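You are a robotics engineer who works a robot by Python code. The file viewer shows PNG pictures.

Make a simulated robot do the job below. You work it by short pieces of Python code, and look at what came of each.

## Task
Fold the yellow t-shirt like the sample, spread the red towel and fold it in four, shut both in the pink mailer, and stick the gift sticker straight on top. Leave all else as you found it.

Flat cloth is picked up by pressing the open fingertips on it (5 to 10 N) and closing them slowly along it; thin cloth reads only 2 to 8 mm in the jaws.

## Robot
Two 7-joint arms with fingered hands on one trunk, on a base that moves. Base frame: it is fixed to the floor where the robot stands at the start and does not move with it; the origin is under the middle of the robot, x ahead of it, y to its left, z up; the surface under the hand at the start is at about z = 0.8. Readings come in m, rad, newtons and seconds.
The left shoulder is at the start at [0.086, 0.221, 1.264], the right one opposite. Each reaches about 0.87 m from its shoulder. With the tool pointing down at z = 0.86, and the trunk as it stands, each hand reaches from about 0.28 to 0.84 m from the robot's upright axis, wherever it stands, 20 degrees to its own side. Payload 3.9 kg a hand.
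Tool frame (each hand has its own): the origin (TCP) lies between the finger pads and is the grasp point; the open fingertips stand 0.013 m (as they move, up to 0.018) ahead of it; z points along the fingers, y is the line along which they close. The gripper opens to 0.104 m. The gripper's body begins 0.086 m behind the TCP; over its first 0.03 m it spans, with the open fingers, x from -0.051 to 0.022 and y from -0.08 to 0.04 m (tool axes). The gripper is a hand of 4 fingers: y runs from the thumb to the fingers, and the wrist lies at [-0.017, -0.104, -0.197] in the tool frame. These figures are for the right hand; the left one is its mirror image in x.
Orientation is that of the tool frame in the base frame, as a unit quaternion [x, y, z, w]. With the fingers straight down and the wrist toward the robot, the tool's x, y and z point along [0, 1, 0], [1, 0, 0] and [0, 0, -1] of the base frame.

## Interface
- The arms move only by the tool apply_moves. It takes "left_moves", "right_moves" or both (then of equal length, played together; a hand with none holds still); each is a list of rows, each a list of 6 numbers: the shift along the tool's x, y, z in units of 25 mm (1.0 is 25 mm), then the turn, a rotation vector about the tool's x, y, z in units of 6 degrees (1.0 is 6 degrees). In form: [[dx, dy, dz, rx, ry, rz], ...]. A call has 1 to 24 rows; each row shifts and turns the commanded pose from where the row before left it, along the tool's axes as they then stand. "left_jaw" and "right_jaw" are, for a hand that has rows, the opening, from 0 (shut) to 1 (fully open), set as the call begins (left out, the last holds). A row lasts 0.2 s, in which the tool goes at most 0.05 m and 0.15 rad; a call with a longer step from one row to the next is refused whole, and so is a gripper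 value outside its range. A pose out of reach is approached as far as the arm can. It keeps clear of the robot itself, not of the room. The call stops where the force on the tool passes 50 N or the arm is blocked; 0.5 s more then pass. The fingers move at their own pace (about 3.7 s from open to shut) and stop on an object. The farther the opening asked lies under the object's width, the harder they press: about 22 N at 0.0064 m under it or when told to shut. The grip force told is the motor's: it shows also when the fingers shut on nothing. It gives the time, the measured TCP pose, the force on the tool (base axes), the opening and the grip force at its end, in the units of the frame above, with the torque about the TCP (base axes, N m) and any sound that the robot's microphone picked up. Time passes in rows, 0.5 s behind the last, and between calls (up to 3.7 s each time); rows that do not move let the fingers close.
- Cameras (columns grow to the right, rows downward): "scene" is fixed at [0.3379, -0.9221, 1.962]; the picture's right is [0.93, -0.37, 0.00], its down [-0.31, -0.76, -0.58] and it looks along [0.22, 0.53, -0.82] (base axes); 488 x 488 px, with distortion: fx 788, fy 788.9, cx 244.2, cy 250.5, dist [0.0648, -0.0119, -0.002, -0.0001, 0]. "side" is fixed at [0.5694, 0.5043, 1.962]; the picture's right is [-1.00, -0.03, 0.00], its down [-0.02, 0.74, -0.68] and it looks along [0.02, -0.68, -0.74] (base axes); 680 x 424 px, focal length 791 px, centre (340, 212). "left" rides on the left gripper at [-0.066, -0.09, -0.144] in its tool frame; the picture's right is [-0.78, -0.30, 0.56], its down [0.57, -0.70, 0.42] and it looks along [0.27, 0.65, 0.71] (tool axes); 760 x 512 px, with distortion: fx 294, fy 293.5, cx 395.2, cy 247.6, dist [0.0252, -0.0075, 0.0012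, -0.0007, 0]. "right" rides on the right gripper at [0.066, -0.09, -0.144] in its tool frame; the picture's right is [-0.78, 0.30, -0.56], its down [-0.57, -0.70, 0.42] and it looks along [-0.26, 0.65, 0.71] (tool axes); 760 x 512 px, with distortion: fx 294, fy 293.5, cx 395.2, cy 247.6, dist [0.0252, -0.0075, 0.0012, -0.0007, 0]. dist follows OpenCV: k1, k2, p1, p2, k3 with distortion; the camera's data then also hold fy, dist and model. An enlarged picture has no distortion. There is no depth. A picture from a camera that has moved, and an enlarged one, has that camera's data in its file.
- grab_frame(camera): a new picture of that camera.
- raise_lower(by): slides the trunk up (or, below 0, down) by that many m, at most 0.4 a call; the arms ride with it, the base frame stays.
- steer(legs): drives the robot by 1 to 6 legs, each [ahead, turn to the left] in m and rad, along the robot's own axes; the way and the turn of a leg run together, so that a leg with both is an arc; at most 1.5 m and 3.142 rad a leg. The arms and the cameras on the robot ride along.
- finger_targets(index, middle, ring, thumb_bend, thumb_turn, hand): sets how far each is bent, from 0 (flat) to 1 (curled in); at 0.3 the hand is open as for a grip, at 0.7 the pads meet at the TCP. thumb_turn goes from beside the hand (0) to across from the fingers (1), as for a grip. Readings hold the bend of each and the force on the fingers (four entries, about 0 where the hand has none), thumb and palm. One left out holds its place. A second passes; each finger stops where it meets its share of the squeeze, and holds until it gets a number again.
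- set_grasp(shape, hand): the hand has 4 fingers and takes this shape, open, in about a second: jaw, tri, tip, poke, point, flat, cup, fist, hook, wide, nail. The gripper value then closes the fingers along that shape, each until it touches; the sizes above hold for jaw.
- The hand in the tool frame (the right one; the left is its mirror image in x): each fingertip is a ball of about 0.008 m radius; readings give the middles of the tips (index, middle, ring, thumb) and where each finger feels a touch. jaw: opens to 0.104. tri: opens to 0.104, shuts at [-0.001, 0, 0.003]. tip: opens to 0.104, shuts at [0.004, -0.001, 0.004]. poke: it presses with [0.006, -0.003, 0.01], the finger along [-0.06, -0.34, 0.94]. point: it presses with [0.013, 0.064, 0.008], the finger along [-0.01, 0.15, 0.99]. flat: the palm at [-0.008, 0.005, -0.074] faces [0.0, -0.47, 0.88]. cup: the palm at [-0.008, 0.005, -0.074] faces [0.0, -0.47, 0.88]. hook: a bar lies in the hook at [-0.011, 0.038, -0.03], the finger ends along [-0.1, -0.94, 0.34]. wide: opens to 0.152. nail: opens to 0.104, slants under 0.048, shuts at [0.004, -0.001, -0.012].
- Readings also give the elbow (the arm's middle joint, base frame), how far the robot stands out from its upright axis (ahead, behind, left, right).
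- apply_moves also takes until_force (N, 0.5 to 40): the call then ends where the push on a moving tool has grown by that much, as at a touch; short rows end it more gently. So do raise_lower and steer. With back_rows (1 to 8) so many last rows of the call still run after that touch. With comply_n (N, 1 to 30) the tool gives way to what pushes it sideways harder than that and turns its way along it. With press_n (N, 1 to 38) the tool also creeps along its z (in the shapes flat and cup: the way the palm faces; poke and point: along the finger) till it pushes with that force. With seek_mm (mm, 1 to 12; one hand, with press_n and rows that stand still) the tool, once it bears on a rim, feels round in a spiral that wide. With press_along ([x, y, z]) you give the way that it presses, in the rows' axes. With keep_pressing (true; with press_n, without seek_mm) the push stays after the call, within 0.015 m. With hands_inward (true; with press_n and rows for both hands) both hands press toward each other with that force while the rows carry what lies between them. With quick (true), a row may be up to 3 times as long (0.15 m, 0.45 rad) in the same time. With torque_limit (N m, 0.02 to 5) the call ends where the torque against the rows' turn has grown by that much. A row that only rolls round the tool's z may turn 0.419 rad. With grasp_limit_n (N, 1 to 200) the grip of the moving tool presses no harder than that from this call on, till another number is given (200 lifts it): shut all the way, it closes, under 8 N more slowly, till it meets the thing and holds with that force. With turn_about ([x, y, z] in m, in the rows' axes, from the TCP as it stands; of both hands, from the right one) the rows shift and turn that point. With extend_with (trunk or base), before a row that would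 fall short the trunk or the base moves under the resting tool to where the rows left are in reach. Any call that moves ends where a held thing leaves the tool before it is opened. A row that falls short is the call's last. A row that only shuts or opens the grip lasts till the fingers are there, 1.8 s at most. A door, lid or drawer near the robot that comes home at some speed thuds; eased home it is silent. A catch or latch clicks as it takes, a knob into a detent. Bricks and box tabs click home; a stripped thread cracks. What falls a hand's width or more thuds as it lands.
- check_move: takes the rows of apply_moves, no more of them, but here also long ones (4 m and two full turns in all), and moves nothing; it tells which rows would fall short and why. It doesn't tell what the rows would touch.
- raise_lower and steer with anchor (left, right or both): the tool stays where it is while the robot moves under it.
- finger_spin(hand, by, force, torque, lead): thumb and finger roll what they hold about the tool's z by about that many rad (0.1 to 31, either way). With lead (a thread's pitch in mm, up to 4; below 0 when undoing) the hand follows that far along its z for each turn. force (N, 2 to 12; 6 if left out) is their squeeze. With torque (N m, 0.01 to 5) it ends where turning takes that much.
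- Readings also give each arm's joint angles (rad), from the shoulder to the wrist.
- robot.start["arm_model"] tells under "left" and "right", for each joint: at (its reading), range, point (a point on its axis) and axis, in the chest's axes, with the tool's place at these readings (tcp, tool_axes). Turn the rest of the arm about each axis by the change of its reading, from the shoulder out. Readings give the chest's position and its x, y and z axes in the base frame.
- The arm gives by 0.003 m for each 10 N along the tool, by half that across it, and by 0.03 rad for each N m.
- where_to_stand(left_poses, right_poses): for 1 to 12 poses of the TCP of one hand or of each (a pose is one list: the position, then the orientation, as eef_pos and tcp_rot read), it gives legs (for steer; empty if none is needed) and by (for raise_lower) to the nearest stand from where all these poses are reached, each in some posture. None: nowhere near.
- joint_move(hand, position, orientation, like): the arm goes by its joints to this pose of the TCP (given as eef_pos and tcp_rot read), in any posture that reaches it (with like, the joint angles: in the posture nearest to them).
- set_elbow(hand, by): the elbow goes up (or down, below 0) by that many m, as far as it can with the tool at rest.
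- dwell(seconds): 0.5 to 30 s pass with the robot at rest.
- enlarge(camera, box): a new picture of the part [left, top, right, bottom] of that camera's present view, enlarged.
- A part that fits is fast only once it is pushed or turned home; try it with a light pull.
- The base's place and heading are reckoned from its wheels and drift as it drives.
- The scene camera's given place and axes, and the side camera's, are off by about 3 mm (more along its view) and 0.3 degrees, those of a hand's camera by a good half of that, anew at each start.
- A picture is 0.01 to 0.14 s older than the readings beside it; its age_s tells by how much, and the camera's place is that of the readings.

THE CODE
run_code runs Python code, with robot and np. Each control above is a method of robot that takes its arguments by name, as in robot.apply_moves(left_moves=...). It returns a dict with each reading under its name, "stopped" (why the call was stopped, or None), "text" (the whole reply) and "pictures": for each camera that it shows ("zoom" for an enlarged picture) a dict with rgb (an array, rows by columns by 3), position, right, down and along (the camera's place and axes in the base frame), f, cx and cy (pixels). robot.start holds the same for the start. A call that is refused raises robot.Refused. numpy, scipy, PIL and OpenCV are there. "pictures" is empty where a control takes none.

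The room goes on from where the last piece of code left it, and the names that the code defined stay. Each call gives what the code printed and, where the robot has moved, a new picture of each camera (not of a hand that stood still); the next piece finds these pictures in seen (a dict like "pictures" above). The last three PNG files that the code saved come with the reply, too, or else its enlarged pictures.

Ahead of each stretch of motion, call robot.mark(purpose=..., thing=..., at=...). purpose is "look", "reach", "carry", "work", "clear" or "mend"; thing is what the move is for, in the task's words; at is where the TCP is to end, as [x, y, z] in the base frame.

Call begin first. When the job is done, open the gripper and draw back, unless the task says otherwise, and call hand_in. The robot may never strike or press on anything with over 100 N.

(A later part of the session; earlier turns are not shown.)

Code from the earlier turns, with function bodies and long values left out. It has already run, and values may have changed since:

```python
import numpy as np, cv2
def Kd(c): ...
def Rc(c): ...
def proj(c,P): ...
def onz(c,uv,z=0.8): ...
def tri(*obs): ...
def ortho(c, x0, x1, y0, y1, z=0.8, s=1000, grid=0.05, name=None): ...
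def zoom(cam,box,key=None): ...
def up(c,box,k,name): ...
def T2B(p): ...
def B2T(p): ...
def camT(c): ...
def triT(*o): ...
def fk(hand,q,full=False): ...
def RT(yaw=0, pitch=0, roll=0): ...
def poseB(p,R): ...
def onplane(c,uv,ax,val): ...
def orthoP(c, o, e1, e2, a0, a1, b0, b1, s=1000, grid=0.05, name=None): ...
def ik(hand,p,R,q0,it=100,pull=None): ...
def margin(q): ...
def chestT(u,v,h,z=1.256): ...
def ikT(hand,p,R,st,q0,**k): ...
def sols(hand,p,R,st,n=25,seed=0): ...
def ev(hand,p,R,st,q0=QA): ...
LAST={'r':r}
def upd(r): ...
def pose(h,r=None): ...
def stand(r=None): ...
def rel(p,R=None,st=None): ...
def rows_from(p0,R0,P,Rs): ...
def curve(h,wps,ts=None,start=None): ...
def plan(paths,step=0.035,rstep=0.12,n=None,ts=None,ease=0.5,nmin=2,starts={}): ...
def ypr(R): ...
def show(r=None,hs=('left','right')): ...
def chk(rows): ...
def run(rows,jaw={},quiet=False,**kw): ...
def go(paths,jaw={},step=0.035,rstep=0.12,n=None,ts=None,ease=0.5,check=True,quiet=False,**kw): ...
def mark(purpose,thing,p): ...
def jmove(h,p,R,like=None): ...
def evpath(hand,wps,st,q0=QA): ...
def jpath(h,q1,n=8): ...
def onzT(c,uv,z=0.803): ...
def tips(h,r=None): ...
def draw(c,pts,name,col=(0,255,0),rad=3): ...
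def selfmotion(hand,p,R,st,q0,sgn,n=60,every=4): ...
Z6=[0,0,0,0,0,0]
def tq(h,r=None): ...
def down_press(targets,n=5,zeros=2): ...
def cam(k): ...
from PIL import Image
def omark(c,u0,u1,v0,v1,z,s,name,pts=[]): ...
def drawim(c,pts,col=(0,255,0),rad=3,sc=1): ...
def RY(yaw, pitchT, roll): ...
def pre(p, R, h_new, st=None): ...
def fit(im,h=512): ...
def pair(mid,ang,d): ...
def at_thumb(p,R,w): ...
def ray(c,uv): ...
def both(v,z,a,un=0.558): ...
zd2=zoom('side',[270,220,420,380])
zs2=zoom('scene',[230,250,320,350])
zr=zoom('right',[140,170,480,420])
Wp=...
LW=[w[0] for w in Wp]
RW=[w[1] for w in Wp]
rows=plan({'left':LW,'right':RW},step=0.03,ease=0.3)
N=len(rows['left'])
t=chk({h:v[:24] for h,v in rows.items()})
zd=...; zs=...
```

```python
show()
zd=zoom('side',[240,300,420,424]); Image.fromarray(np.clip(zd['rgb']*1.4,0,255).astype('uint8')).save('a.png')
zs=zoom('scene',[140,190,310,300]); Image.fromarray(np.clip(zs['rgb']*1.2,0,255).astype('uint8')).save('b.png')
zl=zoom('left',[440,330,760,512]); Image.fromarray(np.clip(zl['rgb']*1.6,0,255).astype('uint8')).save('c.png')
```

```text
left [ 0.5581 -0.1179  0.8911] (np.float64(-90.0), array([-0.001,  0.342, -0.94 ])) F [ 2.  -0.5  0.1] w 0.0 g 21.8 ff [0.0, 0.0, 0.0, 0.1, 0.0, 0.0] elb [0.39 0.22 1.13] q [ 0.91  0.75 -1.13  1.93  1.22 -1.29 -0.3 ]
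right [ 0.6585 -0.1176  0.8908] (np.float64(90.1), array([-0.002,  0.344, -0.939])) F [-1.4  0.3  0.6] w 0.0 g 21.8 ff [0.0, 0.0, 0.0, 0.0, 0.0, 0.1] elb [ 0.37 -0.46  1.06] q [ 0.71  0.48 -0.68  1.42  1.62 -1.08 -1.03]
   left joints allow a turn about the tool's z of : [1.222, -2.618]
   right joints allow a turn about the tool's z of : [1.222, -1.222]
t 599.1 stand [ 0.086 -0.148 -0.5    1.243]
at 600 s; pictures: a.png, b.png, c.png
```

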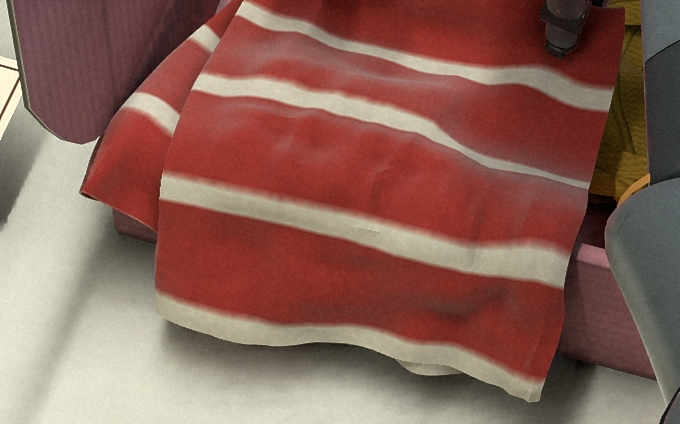

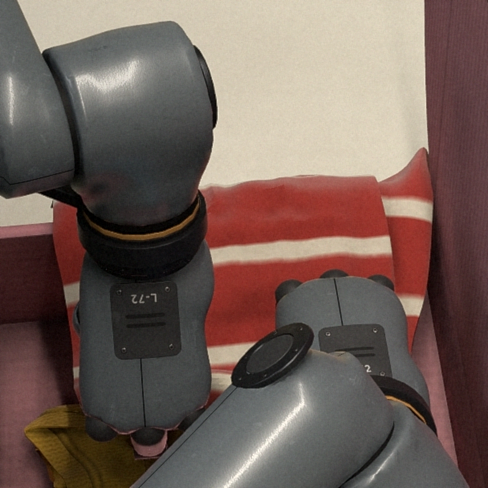

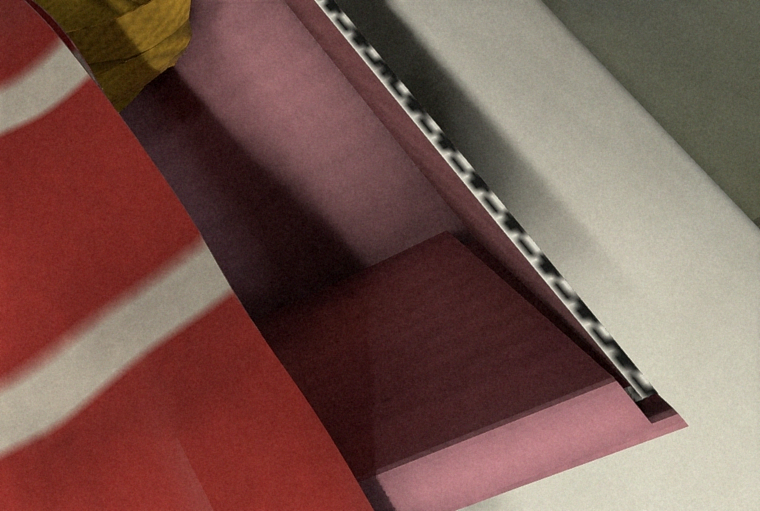

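```python
w=both(-0.143,0.889,20)
mark('mend','red towel',w[0][0])
r=go({'left':[w[0]],'right':[w[1]]},n=4,quiet=True)
zd=zoom('side',[240,290,420,424]); Image.fromarray(np.clip(zd['rgb']*1.4,0,255).astype('uint8')).save('a.png')
zs=zoom('scene',[140,190,310,300]); Image.fromarray(np.clip(zs['rgb']*1.2,0,255).astype('uint8')).save('b.png')
```

```text
at 602 s; pictures: scene, right, left, side, a.png, b.png
```

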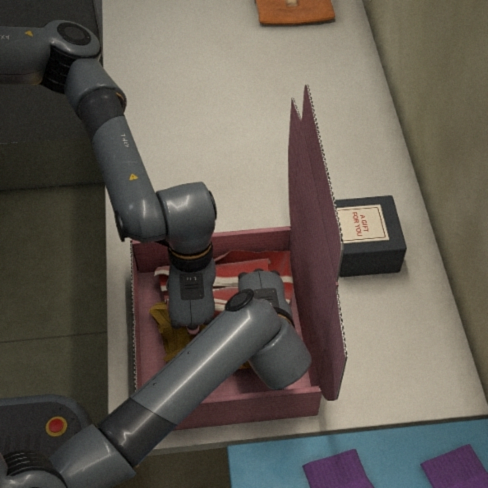

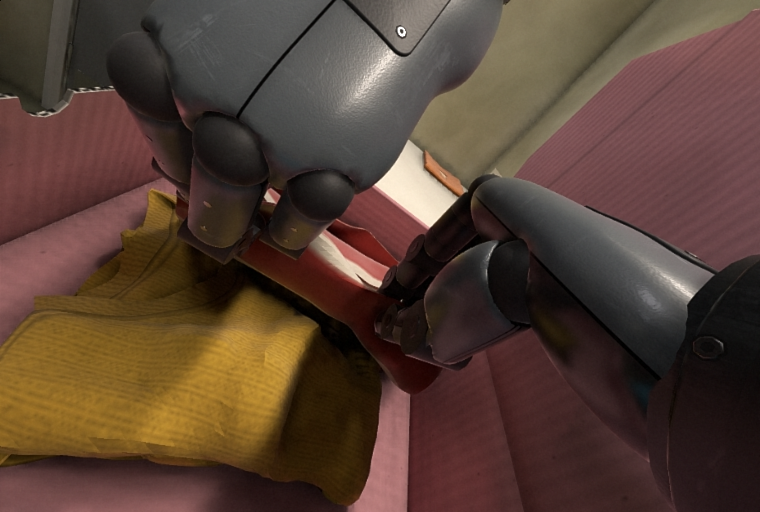

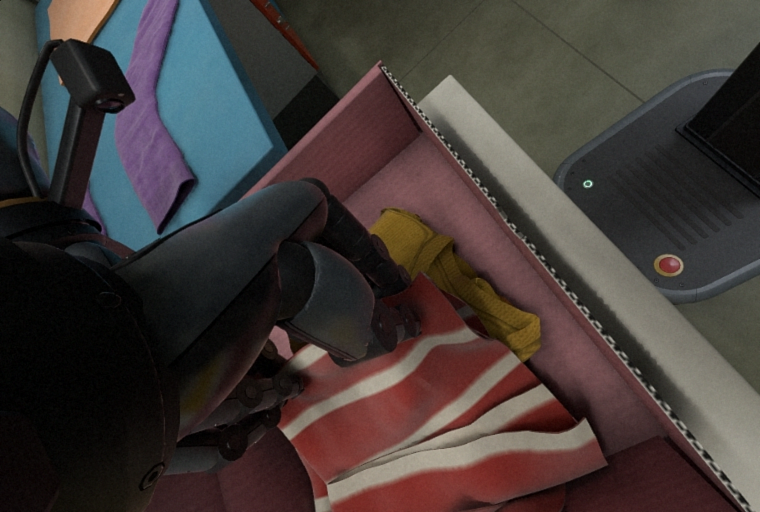

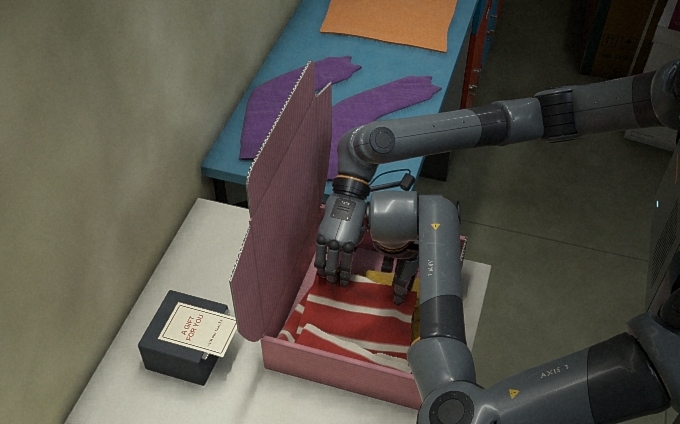

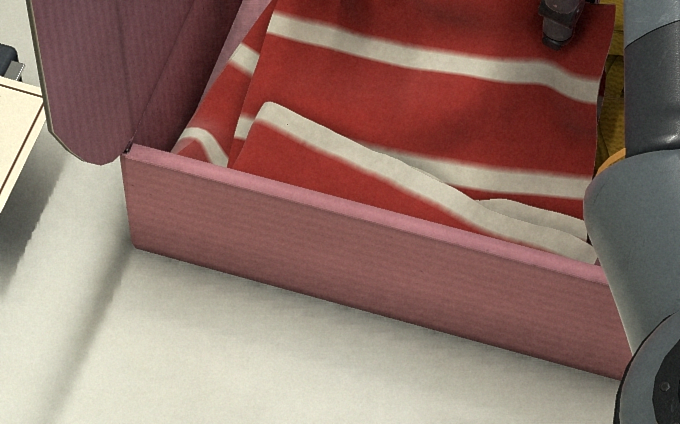

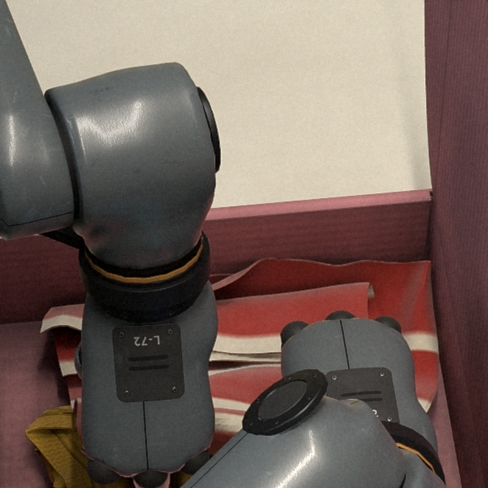

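```python
zl=zoom('left',[280,330,640,512]); Image.fromarray(np.clip(zl['rgb']*1.7,0,255).astype('uint8')).save('a.png')
zd=zoom('side',[280,300,420,390]); Image.fromarray(np.clip(zd['rgb']*1.4,0,255).astype('uint8')).save('b.png')
zs=zoom('scene',[145,225,305,305]); Image.fromarray(np.clip(zs['rgb']*1.5,0,255).astype('uint8')).save('c.png')
```

```text
at 602 s; pictures: a.png, b.png, c.png
```

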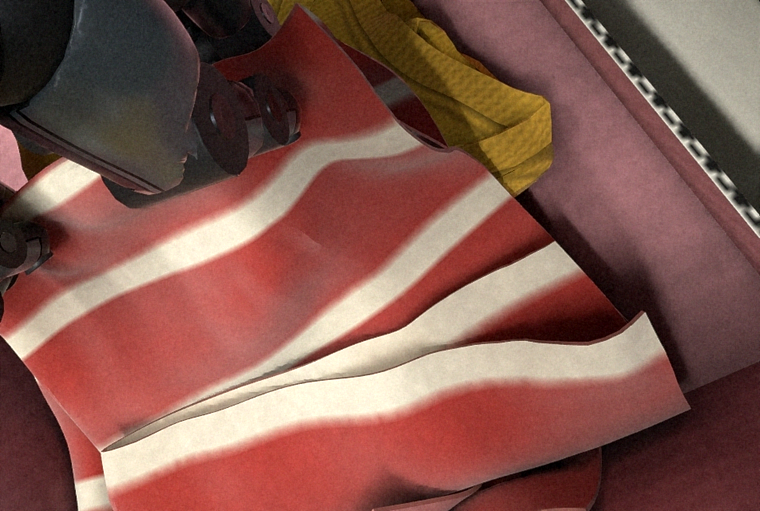

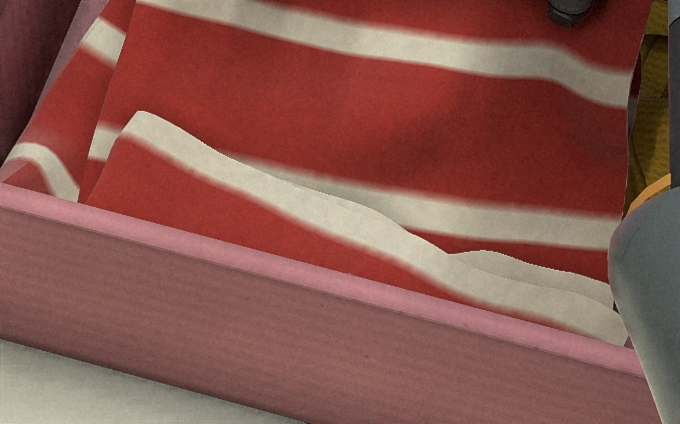

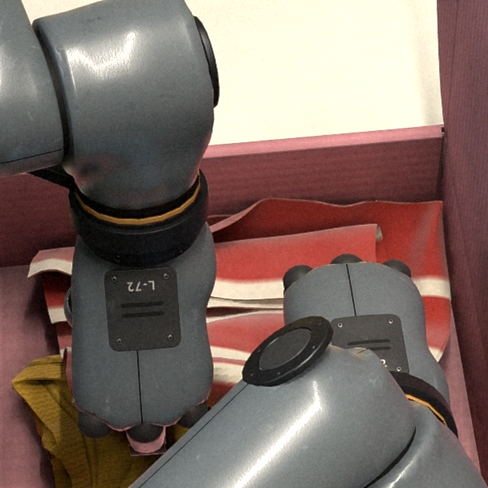

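```python
print('far corner',triT((zl,(101,451)),(zd,(140,111))))
print('s3 far edge',triT((zl,(78,495)),(zd,(90,140))))
print('inner near corner',triT((zl,(645,312)),(zs,(50,322))))
print('inner near roll',triT((zl,(690,408)),(zs,(28,277))),triT((zl,(690,408)),(zs,(40,250))))
print('s3 near',triT((zl,(497,187)),(zd,(610,233))))
print('s4 near',triT((zl,(408,135)),(zd,(628,88))))
print('outer near corner',triT((zl,(555,242)),(zd,(608,282))))
print('roll far top',triT((zs,(377,225)),(zd,(88,200))))
for uv in [(200,405),(300,380),(400,360),(520,342)]:
    print(uv,[onzT(zl,uv,z).round(3) for z in (0.85,0.865,0.88)])
for uv in [(200,148),(300,186),(400,222),(450,254)]:
    print(uv,[onzT(zd,uv,z).round(3) for z in (0.85,0.865,0.88)])
```

```text
far corner (array([ 0.6902, -0.0723,  0.8533]), [0.0024, 0.0024])
s3 far edge (array([ 0.7069, -0.061 ,  0.849 ]), [0.0009, 0.0009])
inner near corner (array([ 0.5118, -0.0095,  0.7362]), [0.0045, 0.0045])
inner near roll (array([ 0.5083, -0.001 ,  0.7836]), [0.0117, 0.0117]) (array([ 0.5119, -0.0079,  0.8121]), [0.004, 0.004])
s3 near (array([ 0.522 , -0.0839,  0.8394]), [0.0015, 0.0015])
s4 near (array([ 0.5253, -0.1089,  0.8929]), [0.0017, 0.0017])
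outer near corner (array([ 0.5172, -0.0642,  0.8393]), [0.0008, 0.0008])
roll far top (array([ 0.6996, -0.0379,  0.8461]), [0.0004, 0.0004])
(200, 405) [array([[ 0.645, -0.07 ,  0.85 ]]), array([[ 0.634, -0.072,  0.865]]), array([[ 0.623, -0.075,  0.88 ]])]
(300, 380) [array([[ 0.607, -0.063,  0.85 ]]), array([[ 0.599, -0.067,  0.865]]), array([[ 0.59, -0.07,  0.88]])]
(400, 360) [array([[ 0.574, -0.057,  0.85 ]]), array([[ 0.568, -0.061,  0.865]]), array([[ 0.562, -0.064,  0.88 ]])]
(520, 342) [array([[ 0.54 , -0.049,  0.85 ]]), array([[ 0.537, -0.053,  0.865]]), array([[ 0.533, -0.057,  0.88 ]])]
(200, 148) [array([[ 0.667, -0.068,  0.85 ]]), array([[ 0.664, -0.058,  0.865]]), array([[ 0.661, -0.049,  0.88 ]])]
(300, 186) [array([[ 0.629, -0.063,  0.85 ]]), array([[ 0.626, -0.054,  0.865]]), array([[ 0.623, -0.044,  0.88 ]])]
(400, 222) [array([[ 0.591, -0.059,  0.85 ]]), array([[ 0.588, -0.05 ,  0.865]]), array([[ 0.586, -0.041,  0.88 ]])]
(450, 254) [array([[ 0.571, -0.052,  0.85 ]]), array([[ 0.568, -0.043,  0.865]]), array([[ 0.566, -0.033,  0.88 ]])]
at 602 s; pictures: none, as the robot has not moved
```

```python
Wp=[both(-0.115,0.99,18),both(-0.06,1.10,15),both(0.015,1.14,14,0.552),both(0.072,1.09,20,0.55),both(0.045,1.042,22,0.555),both(-0.04,1.015,22),both(-0.093,0.95,22),both(-0.114,0.890,20)]
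LW=[w[0] for w in Wp]; RW=[w[1] for w in Wp]
rows=plan({'left':LW,'right':RW},step=0.03,ease=0.3); N=len(rows['left']); print(N); t=chk({h:v[:24] for h,v in rows.items()}); print(t)
if 'short' not in t:
    mark('mend','red towel',LW[-1][0])
    r=run(rows)
    zd=zoom('side',[240,300,420,424]); Image.fromarray(np.clip(zd['rgb']*1.4,0,255).astype('uint8')).save('a.png')
    zs=zoom('scene',[140,190,310,300]); Image.fromarray(np.clip(zs['rgb']*1.2,0,255).astype('uint8')).save('b.png')
```

```text
32
every row is in reach
left [ 0.5581 -0.1126  0.8899] (np.float64(-90.0), array([-0.002,  0.346, -0.938])) F [ 2.4 -0.6 -0.1] w 0.0 g 22.0 ff [0.0, 0.1, 0.0, 0.0, 0.0, 0.0] elb [0.39 0.22 1.12] q [ 0.87  0.74 -1.09  1.93  1.19 -1.32 -0.32]
right [ 0.6592 -0.1136  0.8894] (np.float64(89.8), array([-0.005,  0.341, -0.94 ])) F [-2.3  0.8  0.5] w 0.0 g 21.8 ff [0.0, 0.0, 0.0, 0.0, 0.1, 0.0] elb [ 0.37 -0.46  1.06] q [ 0.72  0.47 -0.69  1.41  1.61 -1.07 -1.02]
   left joints allow a turn about the tool's z of : [1.222, -1.92]
   right joints allow a turn about the tool's z of : [1.222, -1.222]
t 609.5 stand [ 0.086 -0.148 -0.5    1.243]
at 610 s; pictures: scene, right, left, side, a.png, b.png
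```

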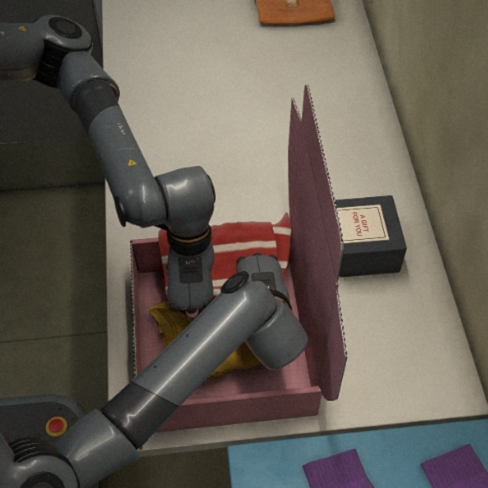

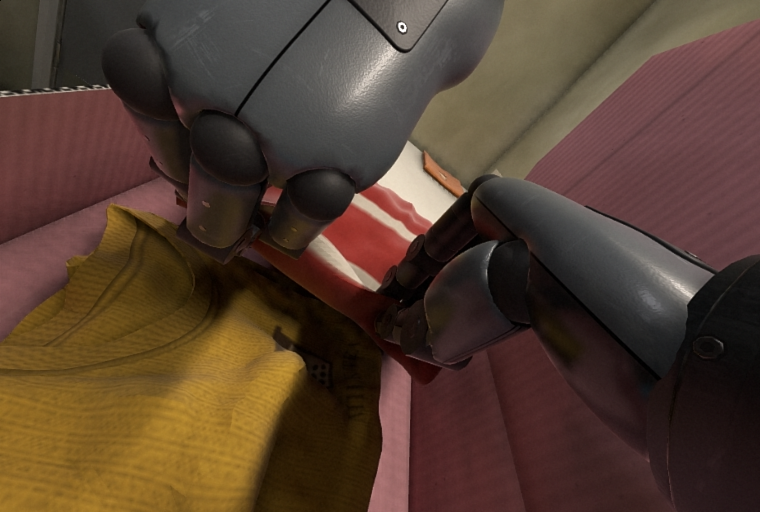

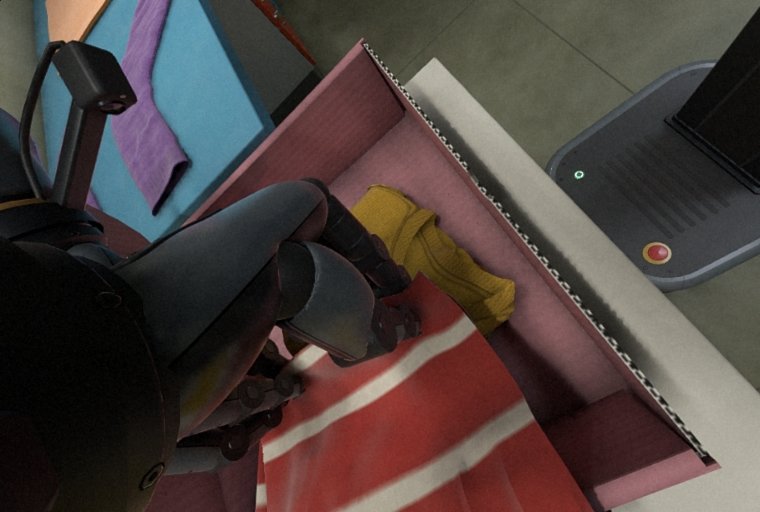

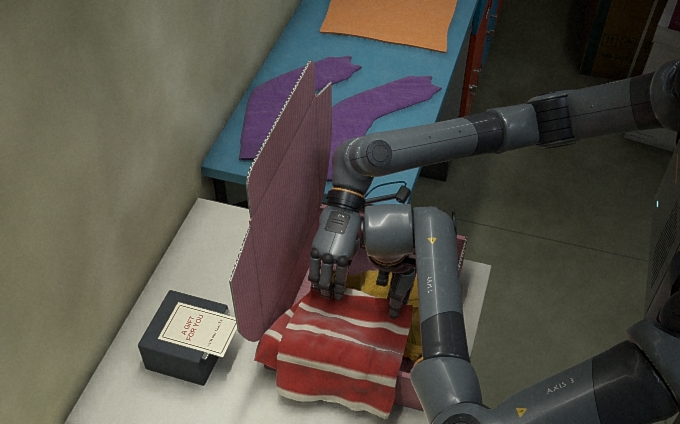

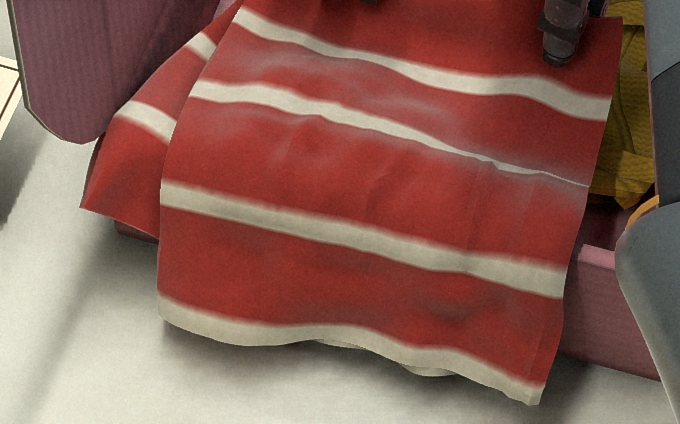

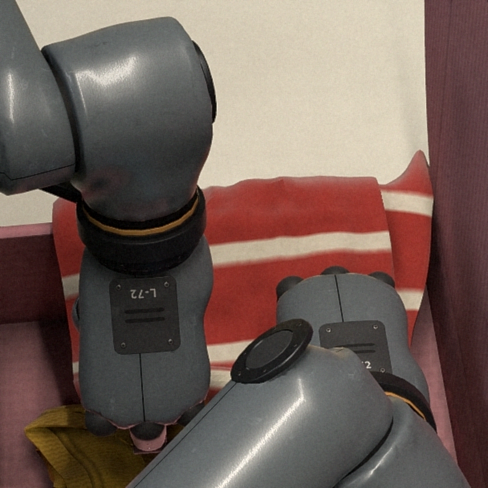

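```python
pL,RL=pose('left')
LW=[(pL+[0,0,0.004],RL),(pL+[-0.004,0.005,0.06],RT(-90,-12,0)),((0.575,0.02,0.965),RT(-90,8,0)),((0.645,0.085,0.925),RT(-90,25,0))]
mark('reach','red towel',LW[-1][0])
r=go({'left':LW},jaw={'left':0.5},n=19,ts=[0.22,0.44,0.74,1.0],ease=0.2)
if r is not None:
    print(tips('left').round(3))
    zd=zoom('side',[240,300,420,424]); Image.fromarray(np.clip(zd['rgb']*1.4,0,255).astype('uint8')).save('a.png')
    zl=zoom('left',[280,60,700,420]); Image.fromarray(np.clip(zl['rgb']*1.4,0,255).astype('uint8')).save('b.png')
```

```text
left [0.6436 0.084  0.9238] (np.float64(-90.4), array([ 0.006, -0.428, -0.904])) F [ 0.2 -0.1  0.7] w 0.0519 g 0.0 ff [0.0, 0.0, 0.1, 0.0, 0.0, 0.0] elb [0.31 0.29 1.11] q [ 0.55  0.94 -0.43  1.35  2.12 -1.39 -1.44]
right [ 0.6588 -0.1137  0.8897] (np.float64(89.8), array([-0.003,  0.341, -0.94 ])) F [-0.1  0.1  0.5] w 0.0 g 21.7 ff [0.1, 0.1, 0.1, 0.1, 0.0, 0.0] elb [ 0.37 -0.46  1.06] q [ 0.72  0.47 -0.69  1.41  1.61 -1.07 -1.02]
   left joints allow a turn about the tool's z of : [1.92, -1.047]
t 615.4 stand [ 0.086 -0.148 -0.5    1.244]
[[0.633 0.051 0.934]
 [0.654 0.051 0.935]
 [0.674 0.114 0.97 ]
 [0.644 0.115 0.906]]
at 615 s; pictures: scene, left, side, a.png, b.png
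```

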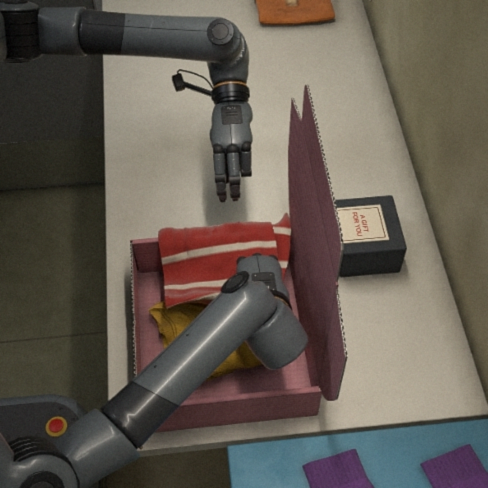

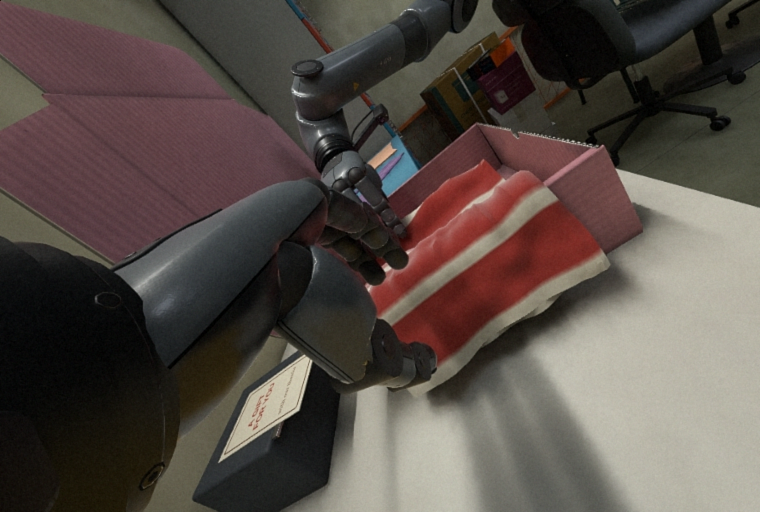

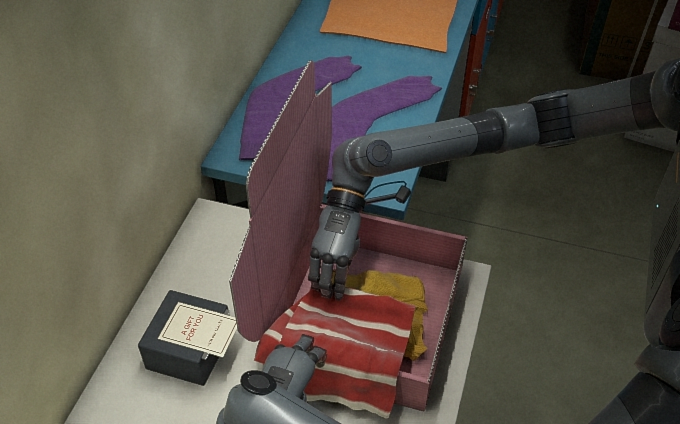

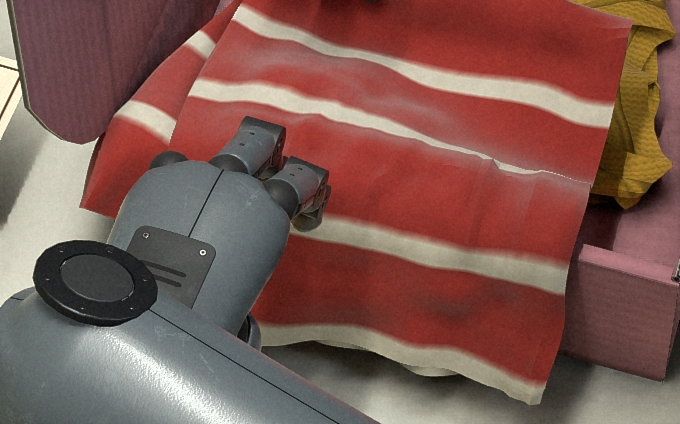

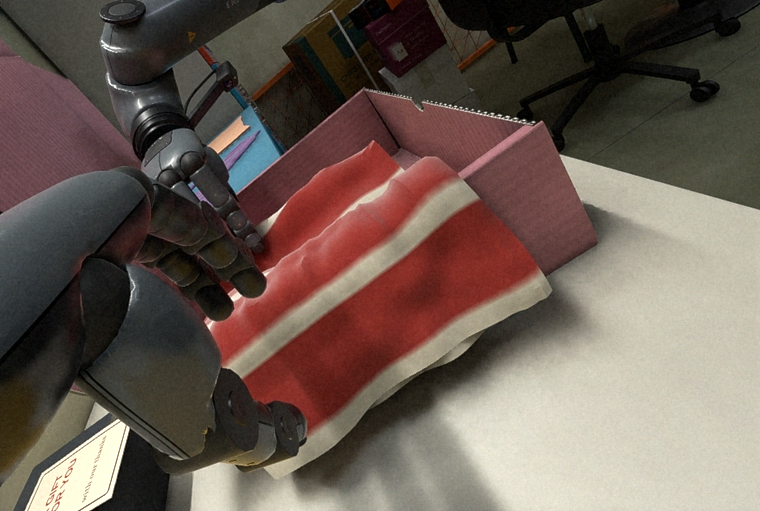

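```python
OFF=np.array([0.004,0.008,0])
def sh(c):
    d=dict(c); d['position']=np.array(c['position'])+T2B(OFF); return d
print('far corner',triT((zl,(276,477)),(sh(zd),(161,318))))
print('near corner',triT((zl,(551,291)),(sh(zd),(539,404))))
print('mid dip',triT((zl,(383,393)),(sh(zd),(325,339))))
print('inner bulge',triT((zl,(452,360)),(sh(zd),(425,376))))
print('s2 near',triT((zl,(472,190)),(sh(zd),(565,281))))
for uv in [(300,462),(330,448),(355,420)]:
    print(uv,[onzT(zl,uv,z).round(3) for z in (0.84,0.85,0.86)])
for uv in [(200,338),(245,346),(290,343)]:
    print(uv,[onzT(sh(zd),uv,z).round(3) for z in (0.84,0.85,0.86)])
```

```text
far corner (array([0.7069, 0.0554, 0.8211]), [0.0004, 0.0004])
near corner (array([0.5235, 0.0511, 0.8333]), [0.0005, 0.0005])
mid dip (array([0.6265, 0.0439, 0.8239]), [0.0021, 0.0021])
inner bulge (array([0.5804, 0.0462, 0.8208]), [0.0017, 0.0017])
s2 near (array([0.5225, 0.0175, 0.8868]), [0.0001, 0.0001])
(300, 462) [array([[0.678, 0.072, 0.84 ]]), array([[0.672, 0.081, 0.85 ]]), array([[0.666, 0.09 , 0.86 ]])]
(330, 448) [array([[0.658, 0.073, 0.84 ]]), array([[0.654, 0.082, 0.85 ]]), array([[0.649, 0.091, 0.86 ]])]
(355, 420) [array([[0.64 , 0.066, 0.84 ]]), array([[0.637, 0.075, 0.85 ]]), array([[0.633, 0.084, 0.86 ]])]
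(200, 338) [array([[0.681, 0.069, 0.84 ]]), array([[0.679, 0.074, 0.85 ]]), array([[0.676, 0.08 , 0.86 ]])]
(245, 346) [array([[0.66 , 0.067, 0.84 ]]), array([[0.658, 0.072, 0.85 ]]), array([[0.655, 0.077, 0.86 ]])]
(290, 343) [array([[0.64 , 0.059, 0.84 ]]), array([[0.638, 0.065, 0.85 ]]), array([[0.636, 0.07 , 0.86 ]])]
at 615 s; pictures: none, as the robot has not moved
```

```python
r=LAST['r']
for k in r:
    if 'left' in k or 'right' in k:
        if 'bend' in k or 'finger' in k or 'shape' in k: print(k,r[k])
st=stand(); q=np.array(r['left_joint angles'])
for pt,yw in [(45,-90),(42,-80),(42,-70)]:
    print(pt,yw); evpath('left',[((0.66,0.09,0.87),RT(yw,35,0)),((0.66,0.07,0.83),RT(yw,pt,0)),((0.66,0.028,0.83),RT(yw,pt,0)),((0.66,0.055,0.91),RT(yw,35,0))],st,q)
```

```text
left_shape tri
left_bend [0.5, 0.5, 0.95, 0.5, 1.0]
left_finger forces [0.0, 0.0, 0.1, 0.0, 0.0, 0.0]
left_fingertips [[-0.0105, 0.0343, 0.0051], [0.0105, 0.0343, 0.0038], [0.0304, -0.0073, -0.0542], [-0.0003, -0.0355, 0.0024]]
right_shape jaw
right_bend [0.7, 0.7, 0.72, 0.68, 1.0]
right_finger forces [0.1, 0.1, 0.1, 0.1, 0.0, 0.0]
right_fingertips [[0.007, 0.0019, 0.0033], [-0.0117, 0.004, 0.0056], [-0.0282, 0.0015, 0.0014], [-0.0012, -0.0115, 0.0026]]
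45 -90
   left [0.66 0.09 0.87] e0.000 m0.33 j6 axis0.44 elb[0.34 0.21 1.06] q[ 0.6  0.6 -0.1  0.9  1.8 -1.7 -1.6]
   left [0.66 0.07 0.83] e0.007 m0.18 j6 axis0.44 elb[0.39 0.17 1.08] q[ 0.7  0.4  0.2  0.5  1.6 -1.8 -1.9]
   left [0.66  0.028 0.83 ] e0.000 m0.27 j6 axis0.42 elb[0.38 0.16 1.06] q[ 0.7  0.4  0.1  0.6  1.7 -1.7 -1.8]
   left [0.66  0.055 0.91 ] e0.000 m0.42 j6 axis0.44 elb[0.33 0.22 1.05] q[ 0.5  0.6 -0.1  1.2  1.9 -1.6 -1.5]
42 -80
   left [0.66 0.09 0.87] e0.000 m0.50 j6 axis0.43 elb[0.3  0.22 1.04] q[ 0.4  0.6  0.   1.2  1.8 -1.5 -1.5]
   left [0.66 0.07 0.83] e0.000 m0.43 j6 axis0.41 elb[0.32 0.19 1.03] q[ 0.5  0.5  0.1  0.9  1.8 -1.6 -1.7]
   left [0.66  0.028 0.83 ] e0.000 m0.52 j6 axis0.40 elb[0.31 0.18 1.02] q[ 0.4  0.4  0.   1.1  1.8 -1.5 -1.6]
   left [0.66  0.055 0.91 ] e0.000 m0.58 j6 axis0.43 elb[0.29 0.23 1.03] q[ 0.4  0.6 -0.   1.4  1.8 -1.4 -1.3]
42 -70
   left [0.66 0.09 0.87] e0.000 m0.67 j6 axis0.41 elb[0.26 0.22 1.02] q[ 0.3  0.6  0.1  1.4  1.8 -1.3 -1.4]
   left [0.66 0.07 0.83] e0.000 m0.61 j6 axis0.39 elb[0.27 0.19 1.  ] q[ 0.3  0.4  0.1  1.2  1.8 -1.4 -1.6]
   left [0.66  0.028 0.83 ] e0.000 m0.71 j6 axis0.38 elb[0.27 0.18 0.99] q[ 0.3  0.4  0.1  1.3  1.7 -1.3 -1.5]
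   left [0.66  0.055 0.91 ] e0.000 m0.75 j6 axis0.41 elb[0.26 0.23 1.02] q[ 0.2  0.6  0.   1.6  1.7 -1.3 -1.2]
at 615 s; pictures: none, as the robot has not moved
```

```python
mark('reach','red towel',(0.663,0.03,0.83))
r=upd(robot.finger_targets(index=0.0,middle=0.0,thumb_bend=0.6,hand='left'))
print(r['left_bend'],r['left_fingertips'])
tt=np.array(r['left_fingertips'][3])
def at_tt(p,R): return np.array(p)-R@tt
Ra=RT(-78,43,0)
pR,RR=pose('right')
LW=[(at_tt((0.652,0.098,0.85),RT(-82,36,0)),RT(-82,36,0)),(at_tt((0.656,0.082,0.8125),Ra),Ra)]
RW=[(pR+[0,-0.008,0.004],RR)]
r=go({'left':LW,'right':RW},step=0.02,quiet=True)
if r is not None:
    show(r); print(tips('left').round(3))
    zl=zoom('left',[300,180,620,440]); Image.fromarray(np.clip(zl['rgb']*1.6,0,255).astype('uint8')).save('b.png')
```

```text
[0.18, 0.2, 0.95, 0.53, 1.0] [[-0.0133, 0.0744, -0.0062], [0.0109, 0.0748, -0.0024], [0.0304, -0.0073, -0.0542], [-0.0021, -0.0222, 0.0033]]
left [0.6606 0.0677 0.8302] (np.float64(-77.8), array([ 0.148, -0.673, -0.724])) F [0.2 0.3 1.5] w 0.095 g 0.0 ff [0.1, 0.1, 0.1, 0.0, 0.0, 0.0] elb [0.32 0.23 1.06] q [ 0.5   0.67 -0.33  0.9   2.23 -1.38 -1.77]
right [ 0.6593 -0.1213  0.8938] (np.float64(89.8), array([-0.003,  0.341, -0.94 ])) F [-0.1 -0.   0.2] w 0.0 g 21.6 ff [0.0, 0.0, 0.0, 0.0, 0.0, 0.0] elb [ 0.37 -0.46  1.06] q [ 0.71  0.48 -0.67  1.43  1.62 -1.08 -1.02]
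   left joints allow a turn about the tool's z of : [0.349, -1.222]
   right joints allow a turn about the tool's z of : [2.618, -1.396]
t 618.4 stand [ 0.086 -0.148 -0.5    1.243]
[[0.657 0.013 0.9  ]
 [0.684 0.009 0.917]
 [0.681 0.116 0.864]
 [0.656 0.081 0.813]]
at 619 s; pictures: scene, right, left, side, b.png
```

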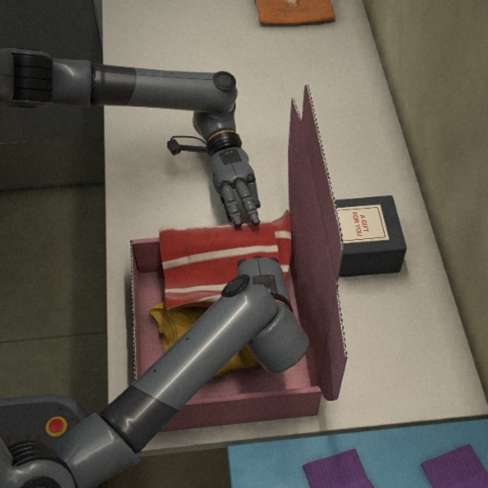

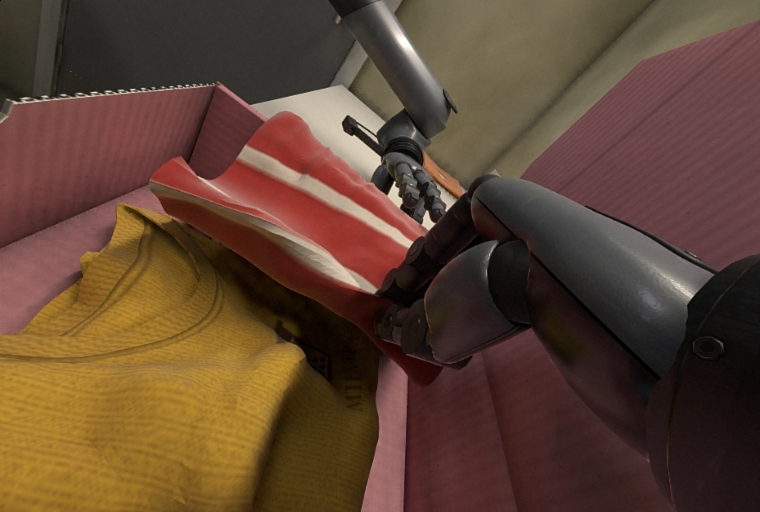

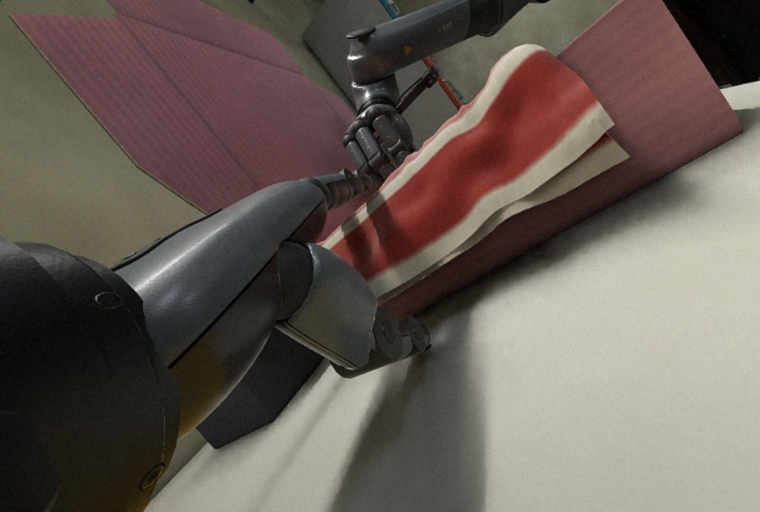

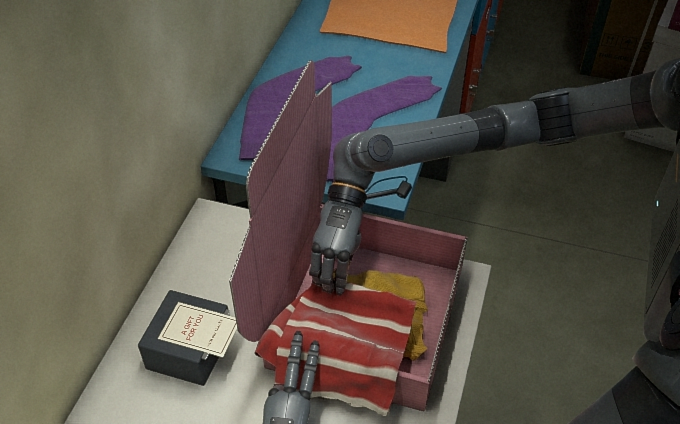

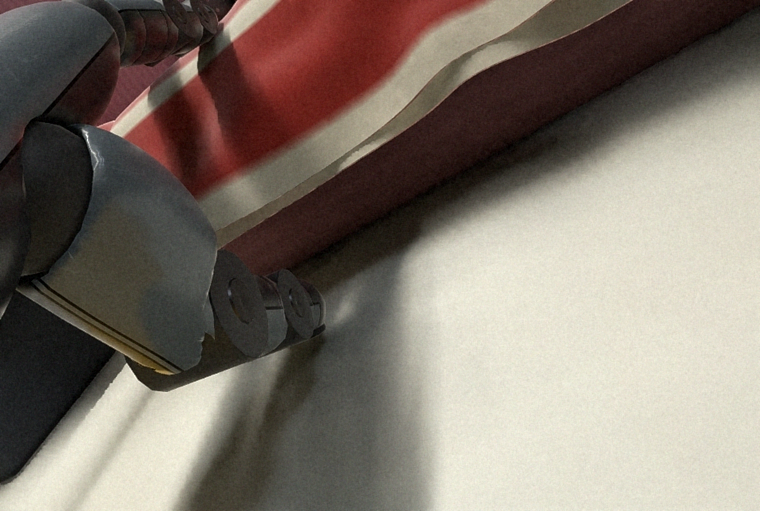

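```python
def onv(c,uv,v):
    a=onzT(c,uv,0.8)[0]; o=B2T(np.array(c['position'])); d=a-o; return o+d*(v-o[1])/d[1]
zd=zoom('side',[240,300,420,424]); Image.fromarray(np.clip(zd['rgb']*1.4,0,255).astype('uint8')).save('a.png')
for uv in [(220,228),(220,248),(290,188),(290,205),(380,150),(480,72)]:
    print(uv,[onv(zl,uv,v).round(3) for v in (0.035,0.045,0.055,0.065)])
print(LAST['r']['left_bend'],LAST['r']['left_fingertips'])
```

```text
(220, 228) [array([0.692, 0.035, 0.835]), array([0.685, 0.045, 0.837]), array([0.677, 0.055, 0.839]), array([0.67 , 0.065, 0.841])]
(220, 248) [array([0.698, 0.035, 0.828]), array([0.69 , 0.045, 0.831]), array([0.682, 0.055, 0.833]), array([0.675, 0.065, 0.836])]
(290, 188) [array([0.657, 0.035, 0.834]), array([0.652, 0.045, 0.836]), array([0.647, 0.055, 0.838]), array([0.641, 0.065, 0.84 ])]
(290, 205) [array([0.662, 0.035, 0.828]), array([0.656, 0.045, 0.831]), array([0.65 , 0.055, 0.833]), array([0.645, 0.065, 0.836])]
(380, 150) [array([0.622, 0.035, 0.828]), array([0.619, 0.045, 0.831]), array([0.616, 0.055, 0.833]), array([0.612, 0.065, 0.836])]
(480, 72) [array([0.584, 0.035, 0.833]), array([0.582, 0.045, 0.835]), array([0.581, 0.055, 0.837]), array([0.58 , 0.065, 0.839])]
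[0.07, 0.0, 0.95, 0.61, 1.0] [[-0.0147, 0.0863, -0.0145], [0.0109, 0.1047, -0.0197], [0.0304, -0.0073, -0.0542], [-0.0021, -0.0222, 0.0033]]
at 619 s; pictures: a.png
```

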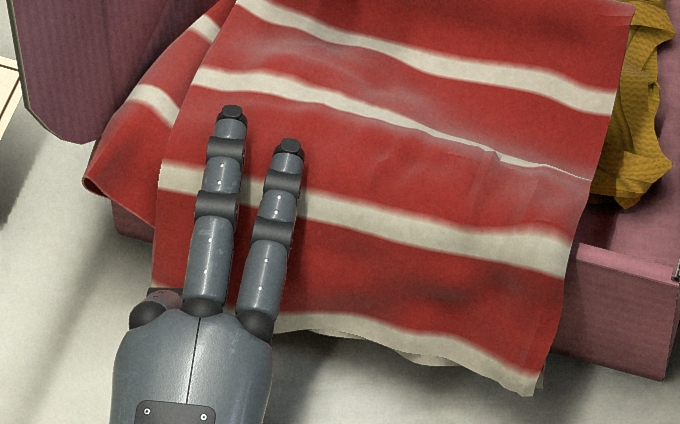

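```python
Rb=RT(-80,38,0); Rc2=RT(-84,32,0)
LW=[(at_tt((0.661,0.058,0.8165),Ra),Ra),(at_tt((0.665,0.036,0.820),Ra),Ra),(at_tt((0.665,0.039,0.845),Ra),Ra),(at_tt((0.664,0.050,0.875),Rb),Rb),(at_tt((0.664,0.054,0.898),Rc2),Rc2)]
mark('reach','red towel',LW[-1][0])
r=go({'left':LW},n=14,ts=[0.2,0.42,0.62,0.83,1.0],ease=0.15,quiet=True)
if r is not None:
    show(r,('left',)); print(tips('left').round(3))
    zl=zoom('left',[300,140,620,420]); Image.fromarray(np.clip(zl['rgb']*1.6,0,255).astype('uint8')).save('b.png')
    zd=zoom('side',[240,300,420,424]); Image.fromarray(np.clip(zd['rgb']*1.4,0,255).astype('uint8')).save('a.png')
```

```text
left [0.6684 0.0371 0.9128] (np.float64(-83.9), array([ 0.053, -0.525, -0.85 ])) F [ 0.  -0.1  0.6] w 0.1056 g 0.1 ff [0.0, 0.0, 0.1, 0.1, 0.0, 0.0] elb [0.32 0.26 1.09] q [ 0.55  0.84 -0.43  1.31  2.13 -1.26 -1.42]
   left joints allow a turn about the tool's z of : [1.92, -0.873]
t 622.5 stand [ 0.086 -0.148 -0.5    1.243]
[[ 0.66  -0.032  0.984]
 [ 0.688 -0.042  0.985]
 [ 0.695  0.075  0.955]
 [ 0.665  0.054  0.898]]
at 623 s; pictures: scene, left, side, b.png, a.png
```

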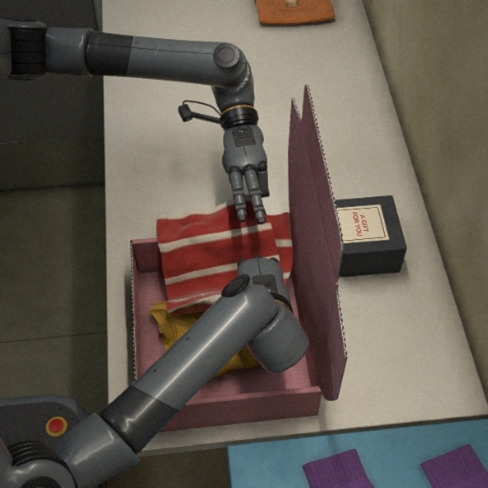

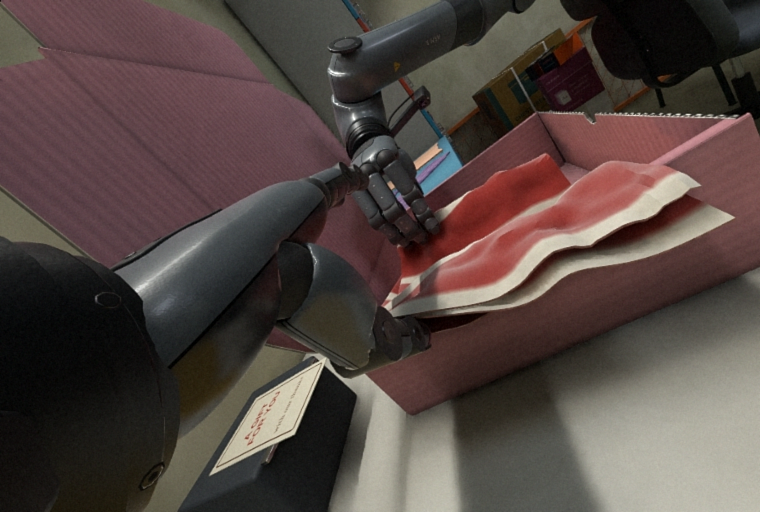

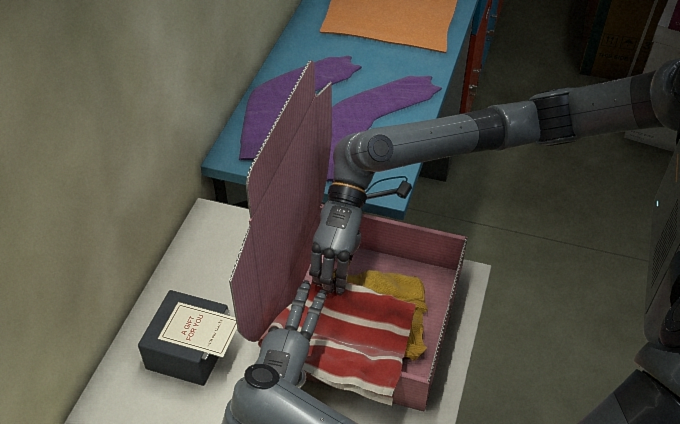

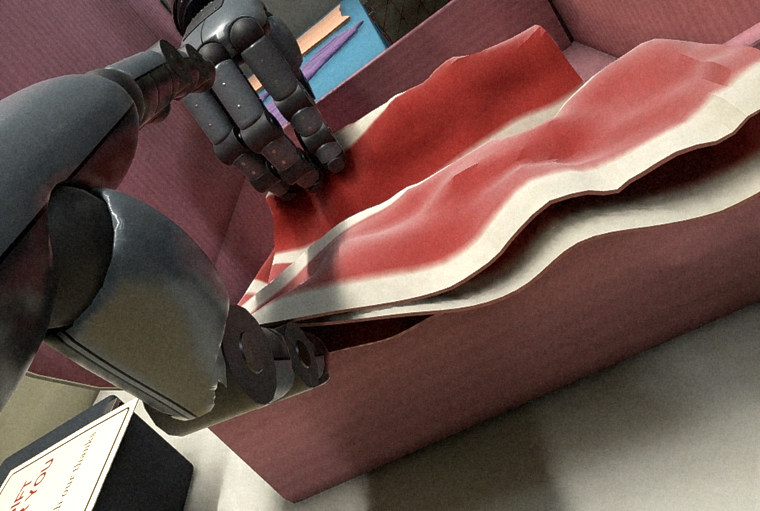

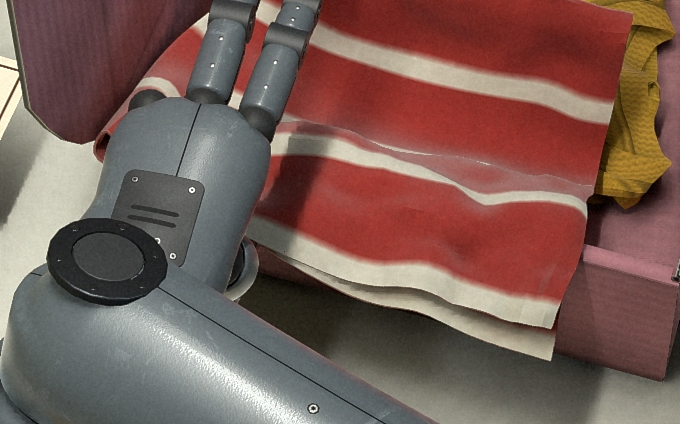

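```python
r=upd(robot.finger_targets(index=0.62,middle=0.62,hand='left')); print(r['left_bend'])
p,R=pose('left')
r=run({'left':[Z6]*7},jaw={'left':0.0},quiet=True); show(r,('left',)); print(r['left_bend'],r['left_shape'],tips('left').round(3))
zl=zoom('left',[300,140,620,420]); Image.fromarray(np.clip(zl['rgb']*1.6,0,255).astype('uint8')).save('b.png')
zd=zoom('side',[240,300,420,424]); Image.fromarray(np.clip(zd['rgb']*1.4,0,255).astype('uint8')).save('a.png')
```

```text
[0.26, 0.25, 0.95, 0.61, 1.0]
left [0.6684 0.0373 0.9124] (np.float64(-83.8), array([ 0.054, -0.526, -0.849])) F [ 0.1 -0.5  0.6] w 0.0 g 21.9 ff [0.1, 0.1, 0.1, 0.0, 0.0, 0.1] elb [0.32 0.26 1.09] q [ 0.55  0.83 -0.43  1.31  2.13 -1.26 -1.42]
   left_mean force : [0.07, -0.32, 0.63]
   right_mean force : [-0.1, -0.01, 0.25]
   left joints allow a turn about the tool's z of : [1.92, -0.873]
t 629.4 stand [ 0.086 -0.148 -0.5    1.243]
[0.68, 0.69, 1.0, 0.7, 1.0] tri [[0.661 0.027 0.914]
 [0.68  0.029 0.912]
 [0.693 0.078 0.964]
 [0.67  0.038 0.907]]
at 629 s; pictures: scene, left, side, b.png, a.png
```

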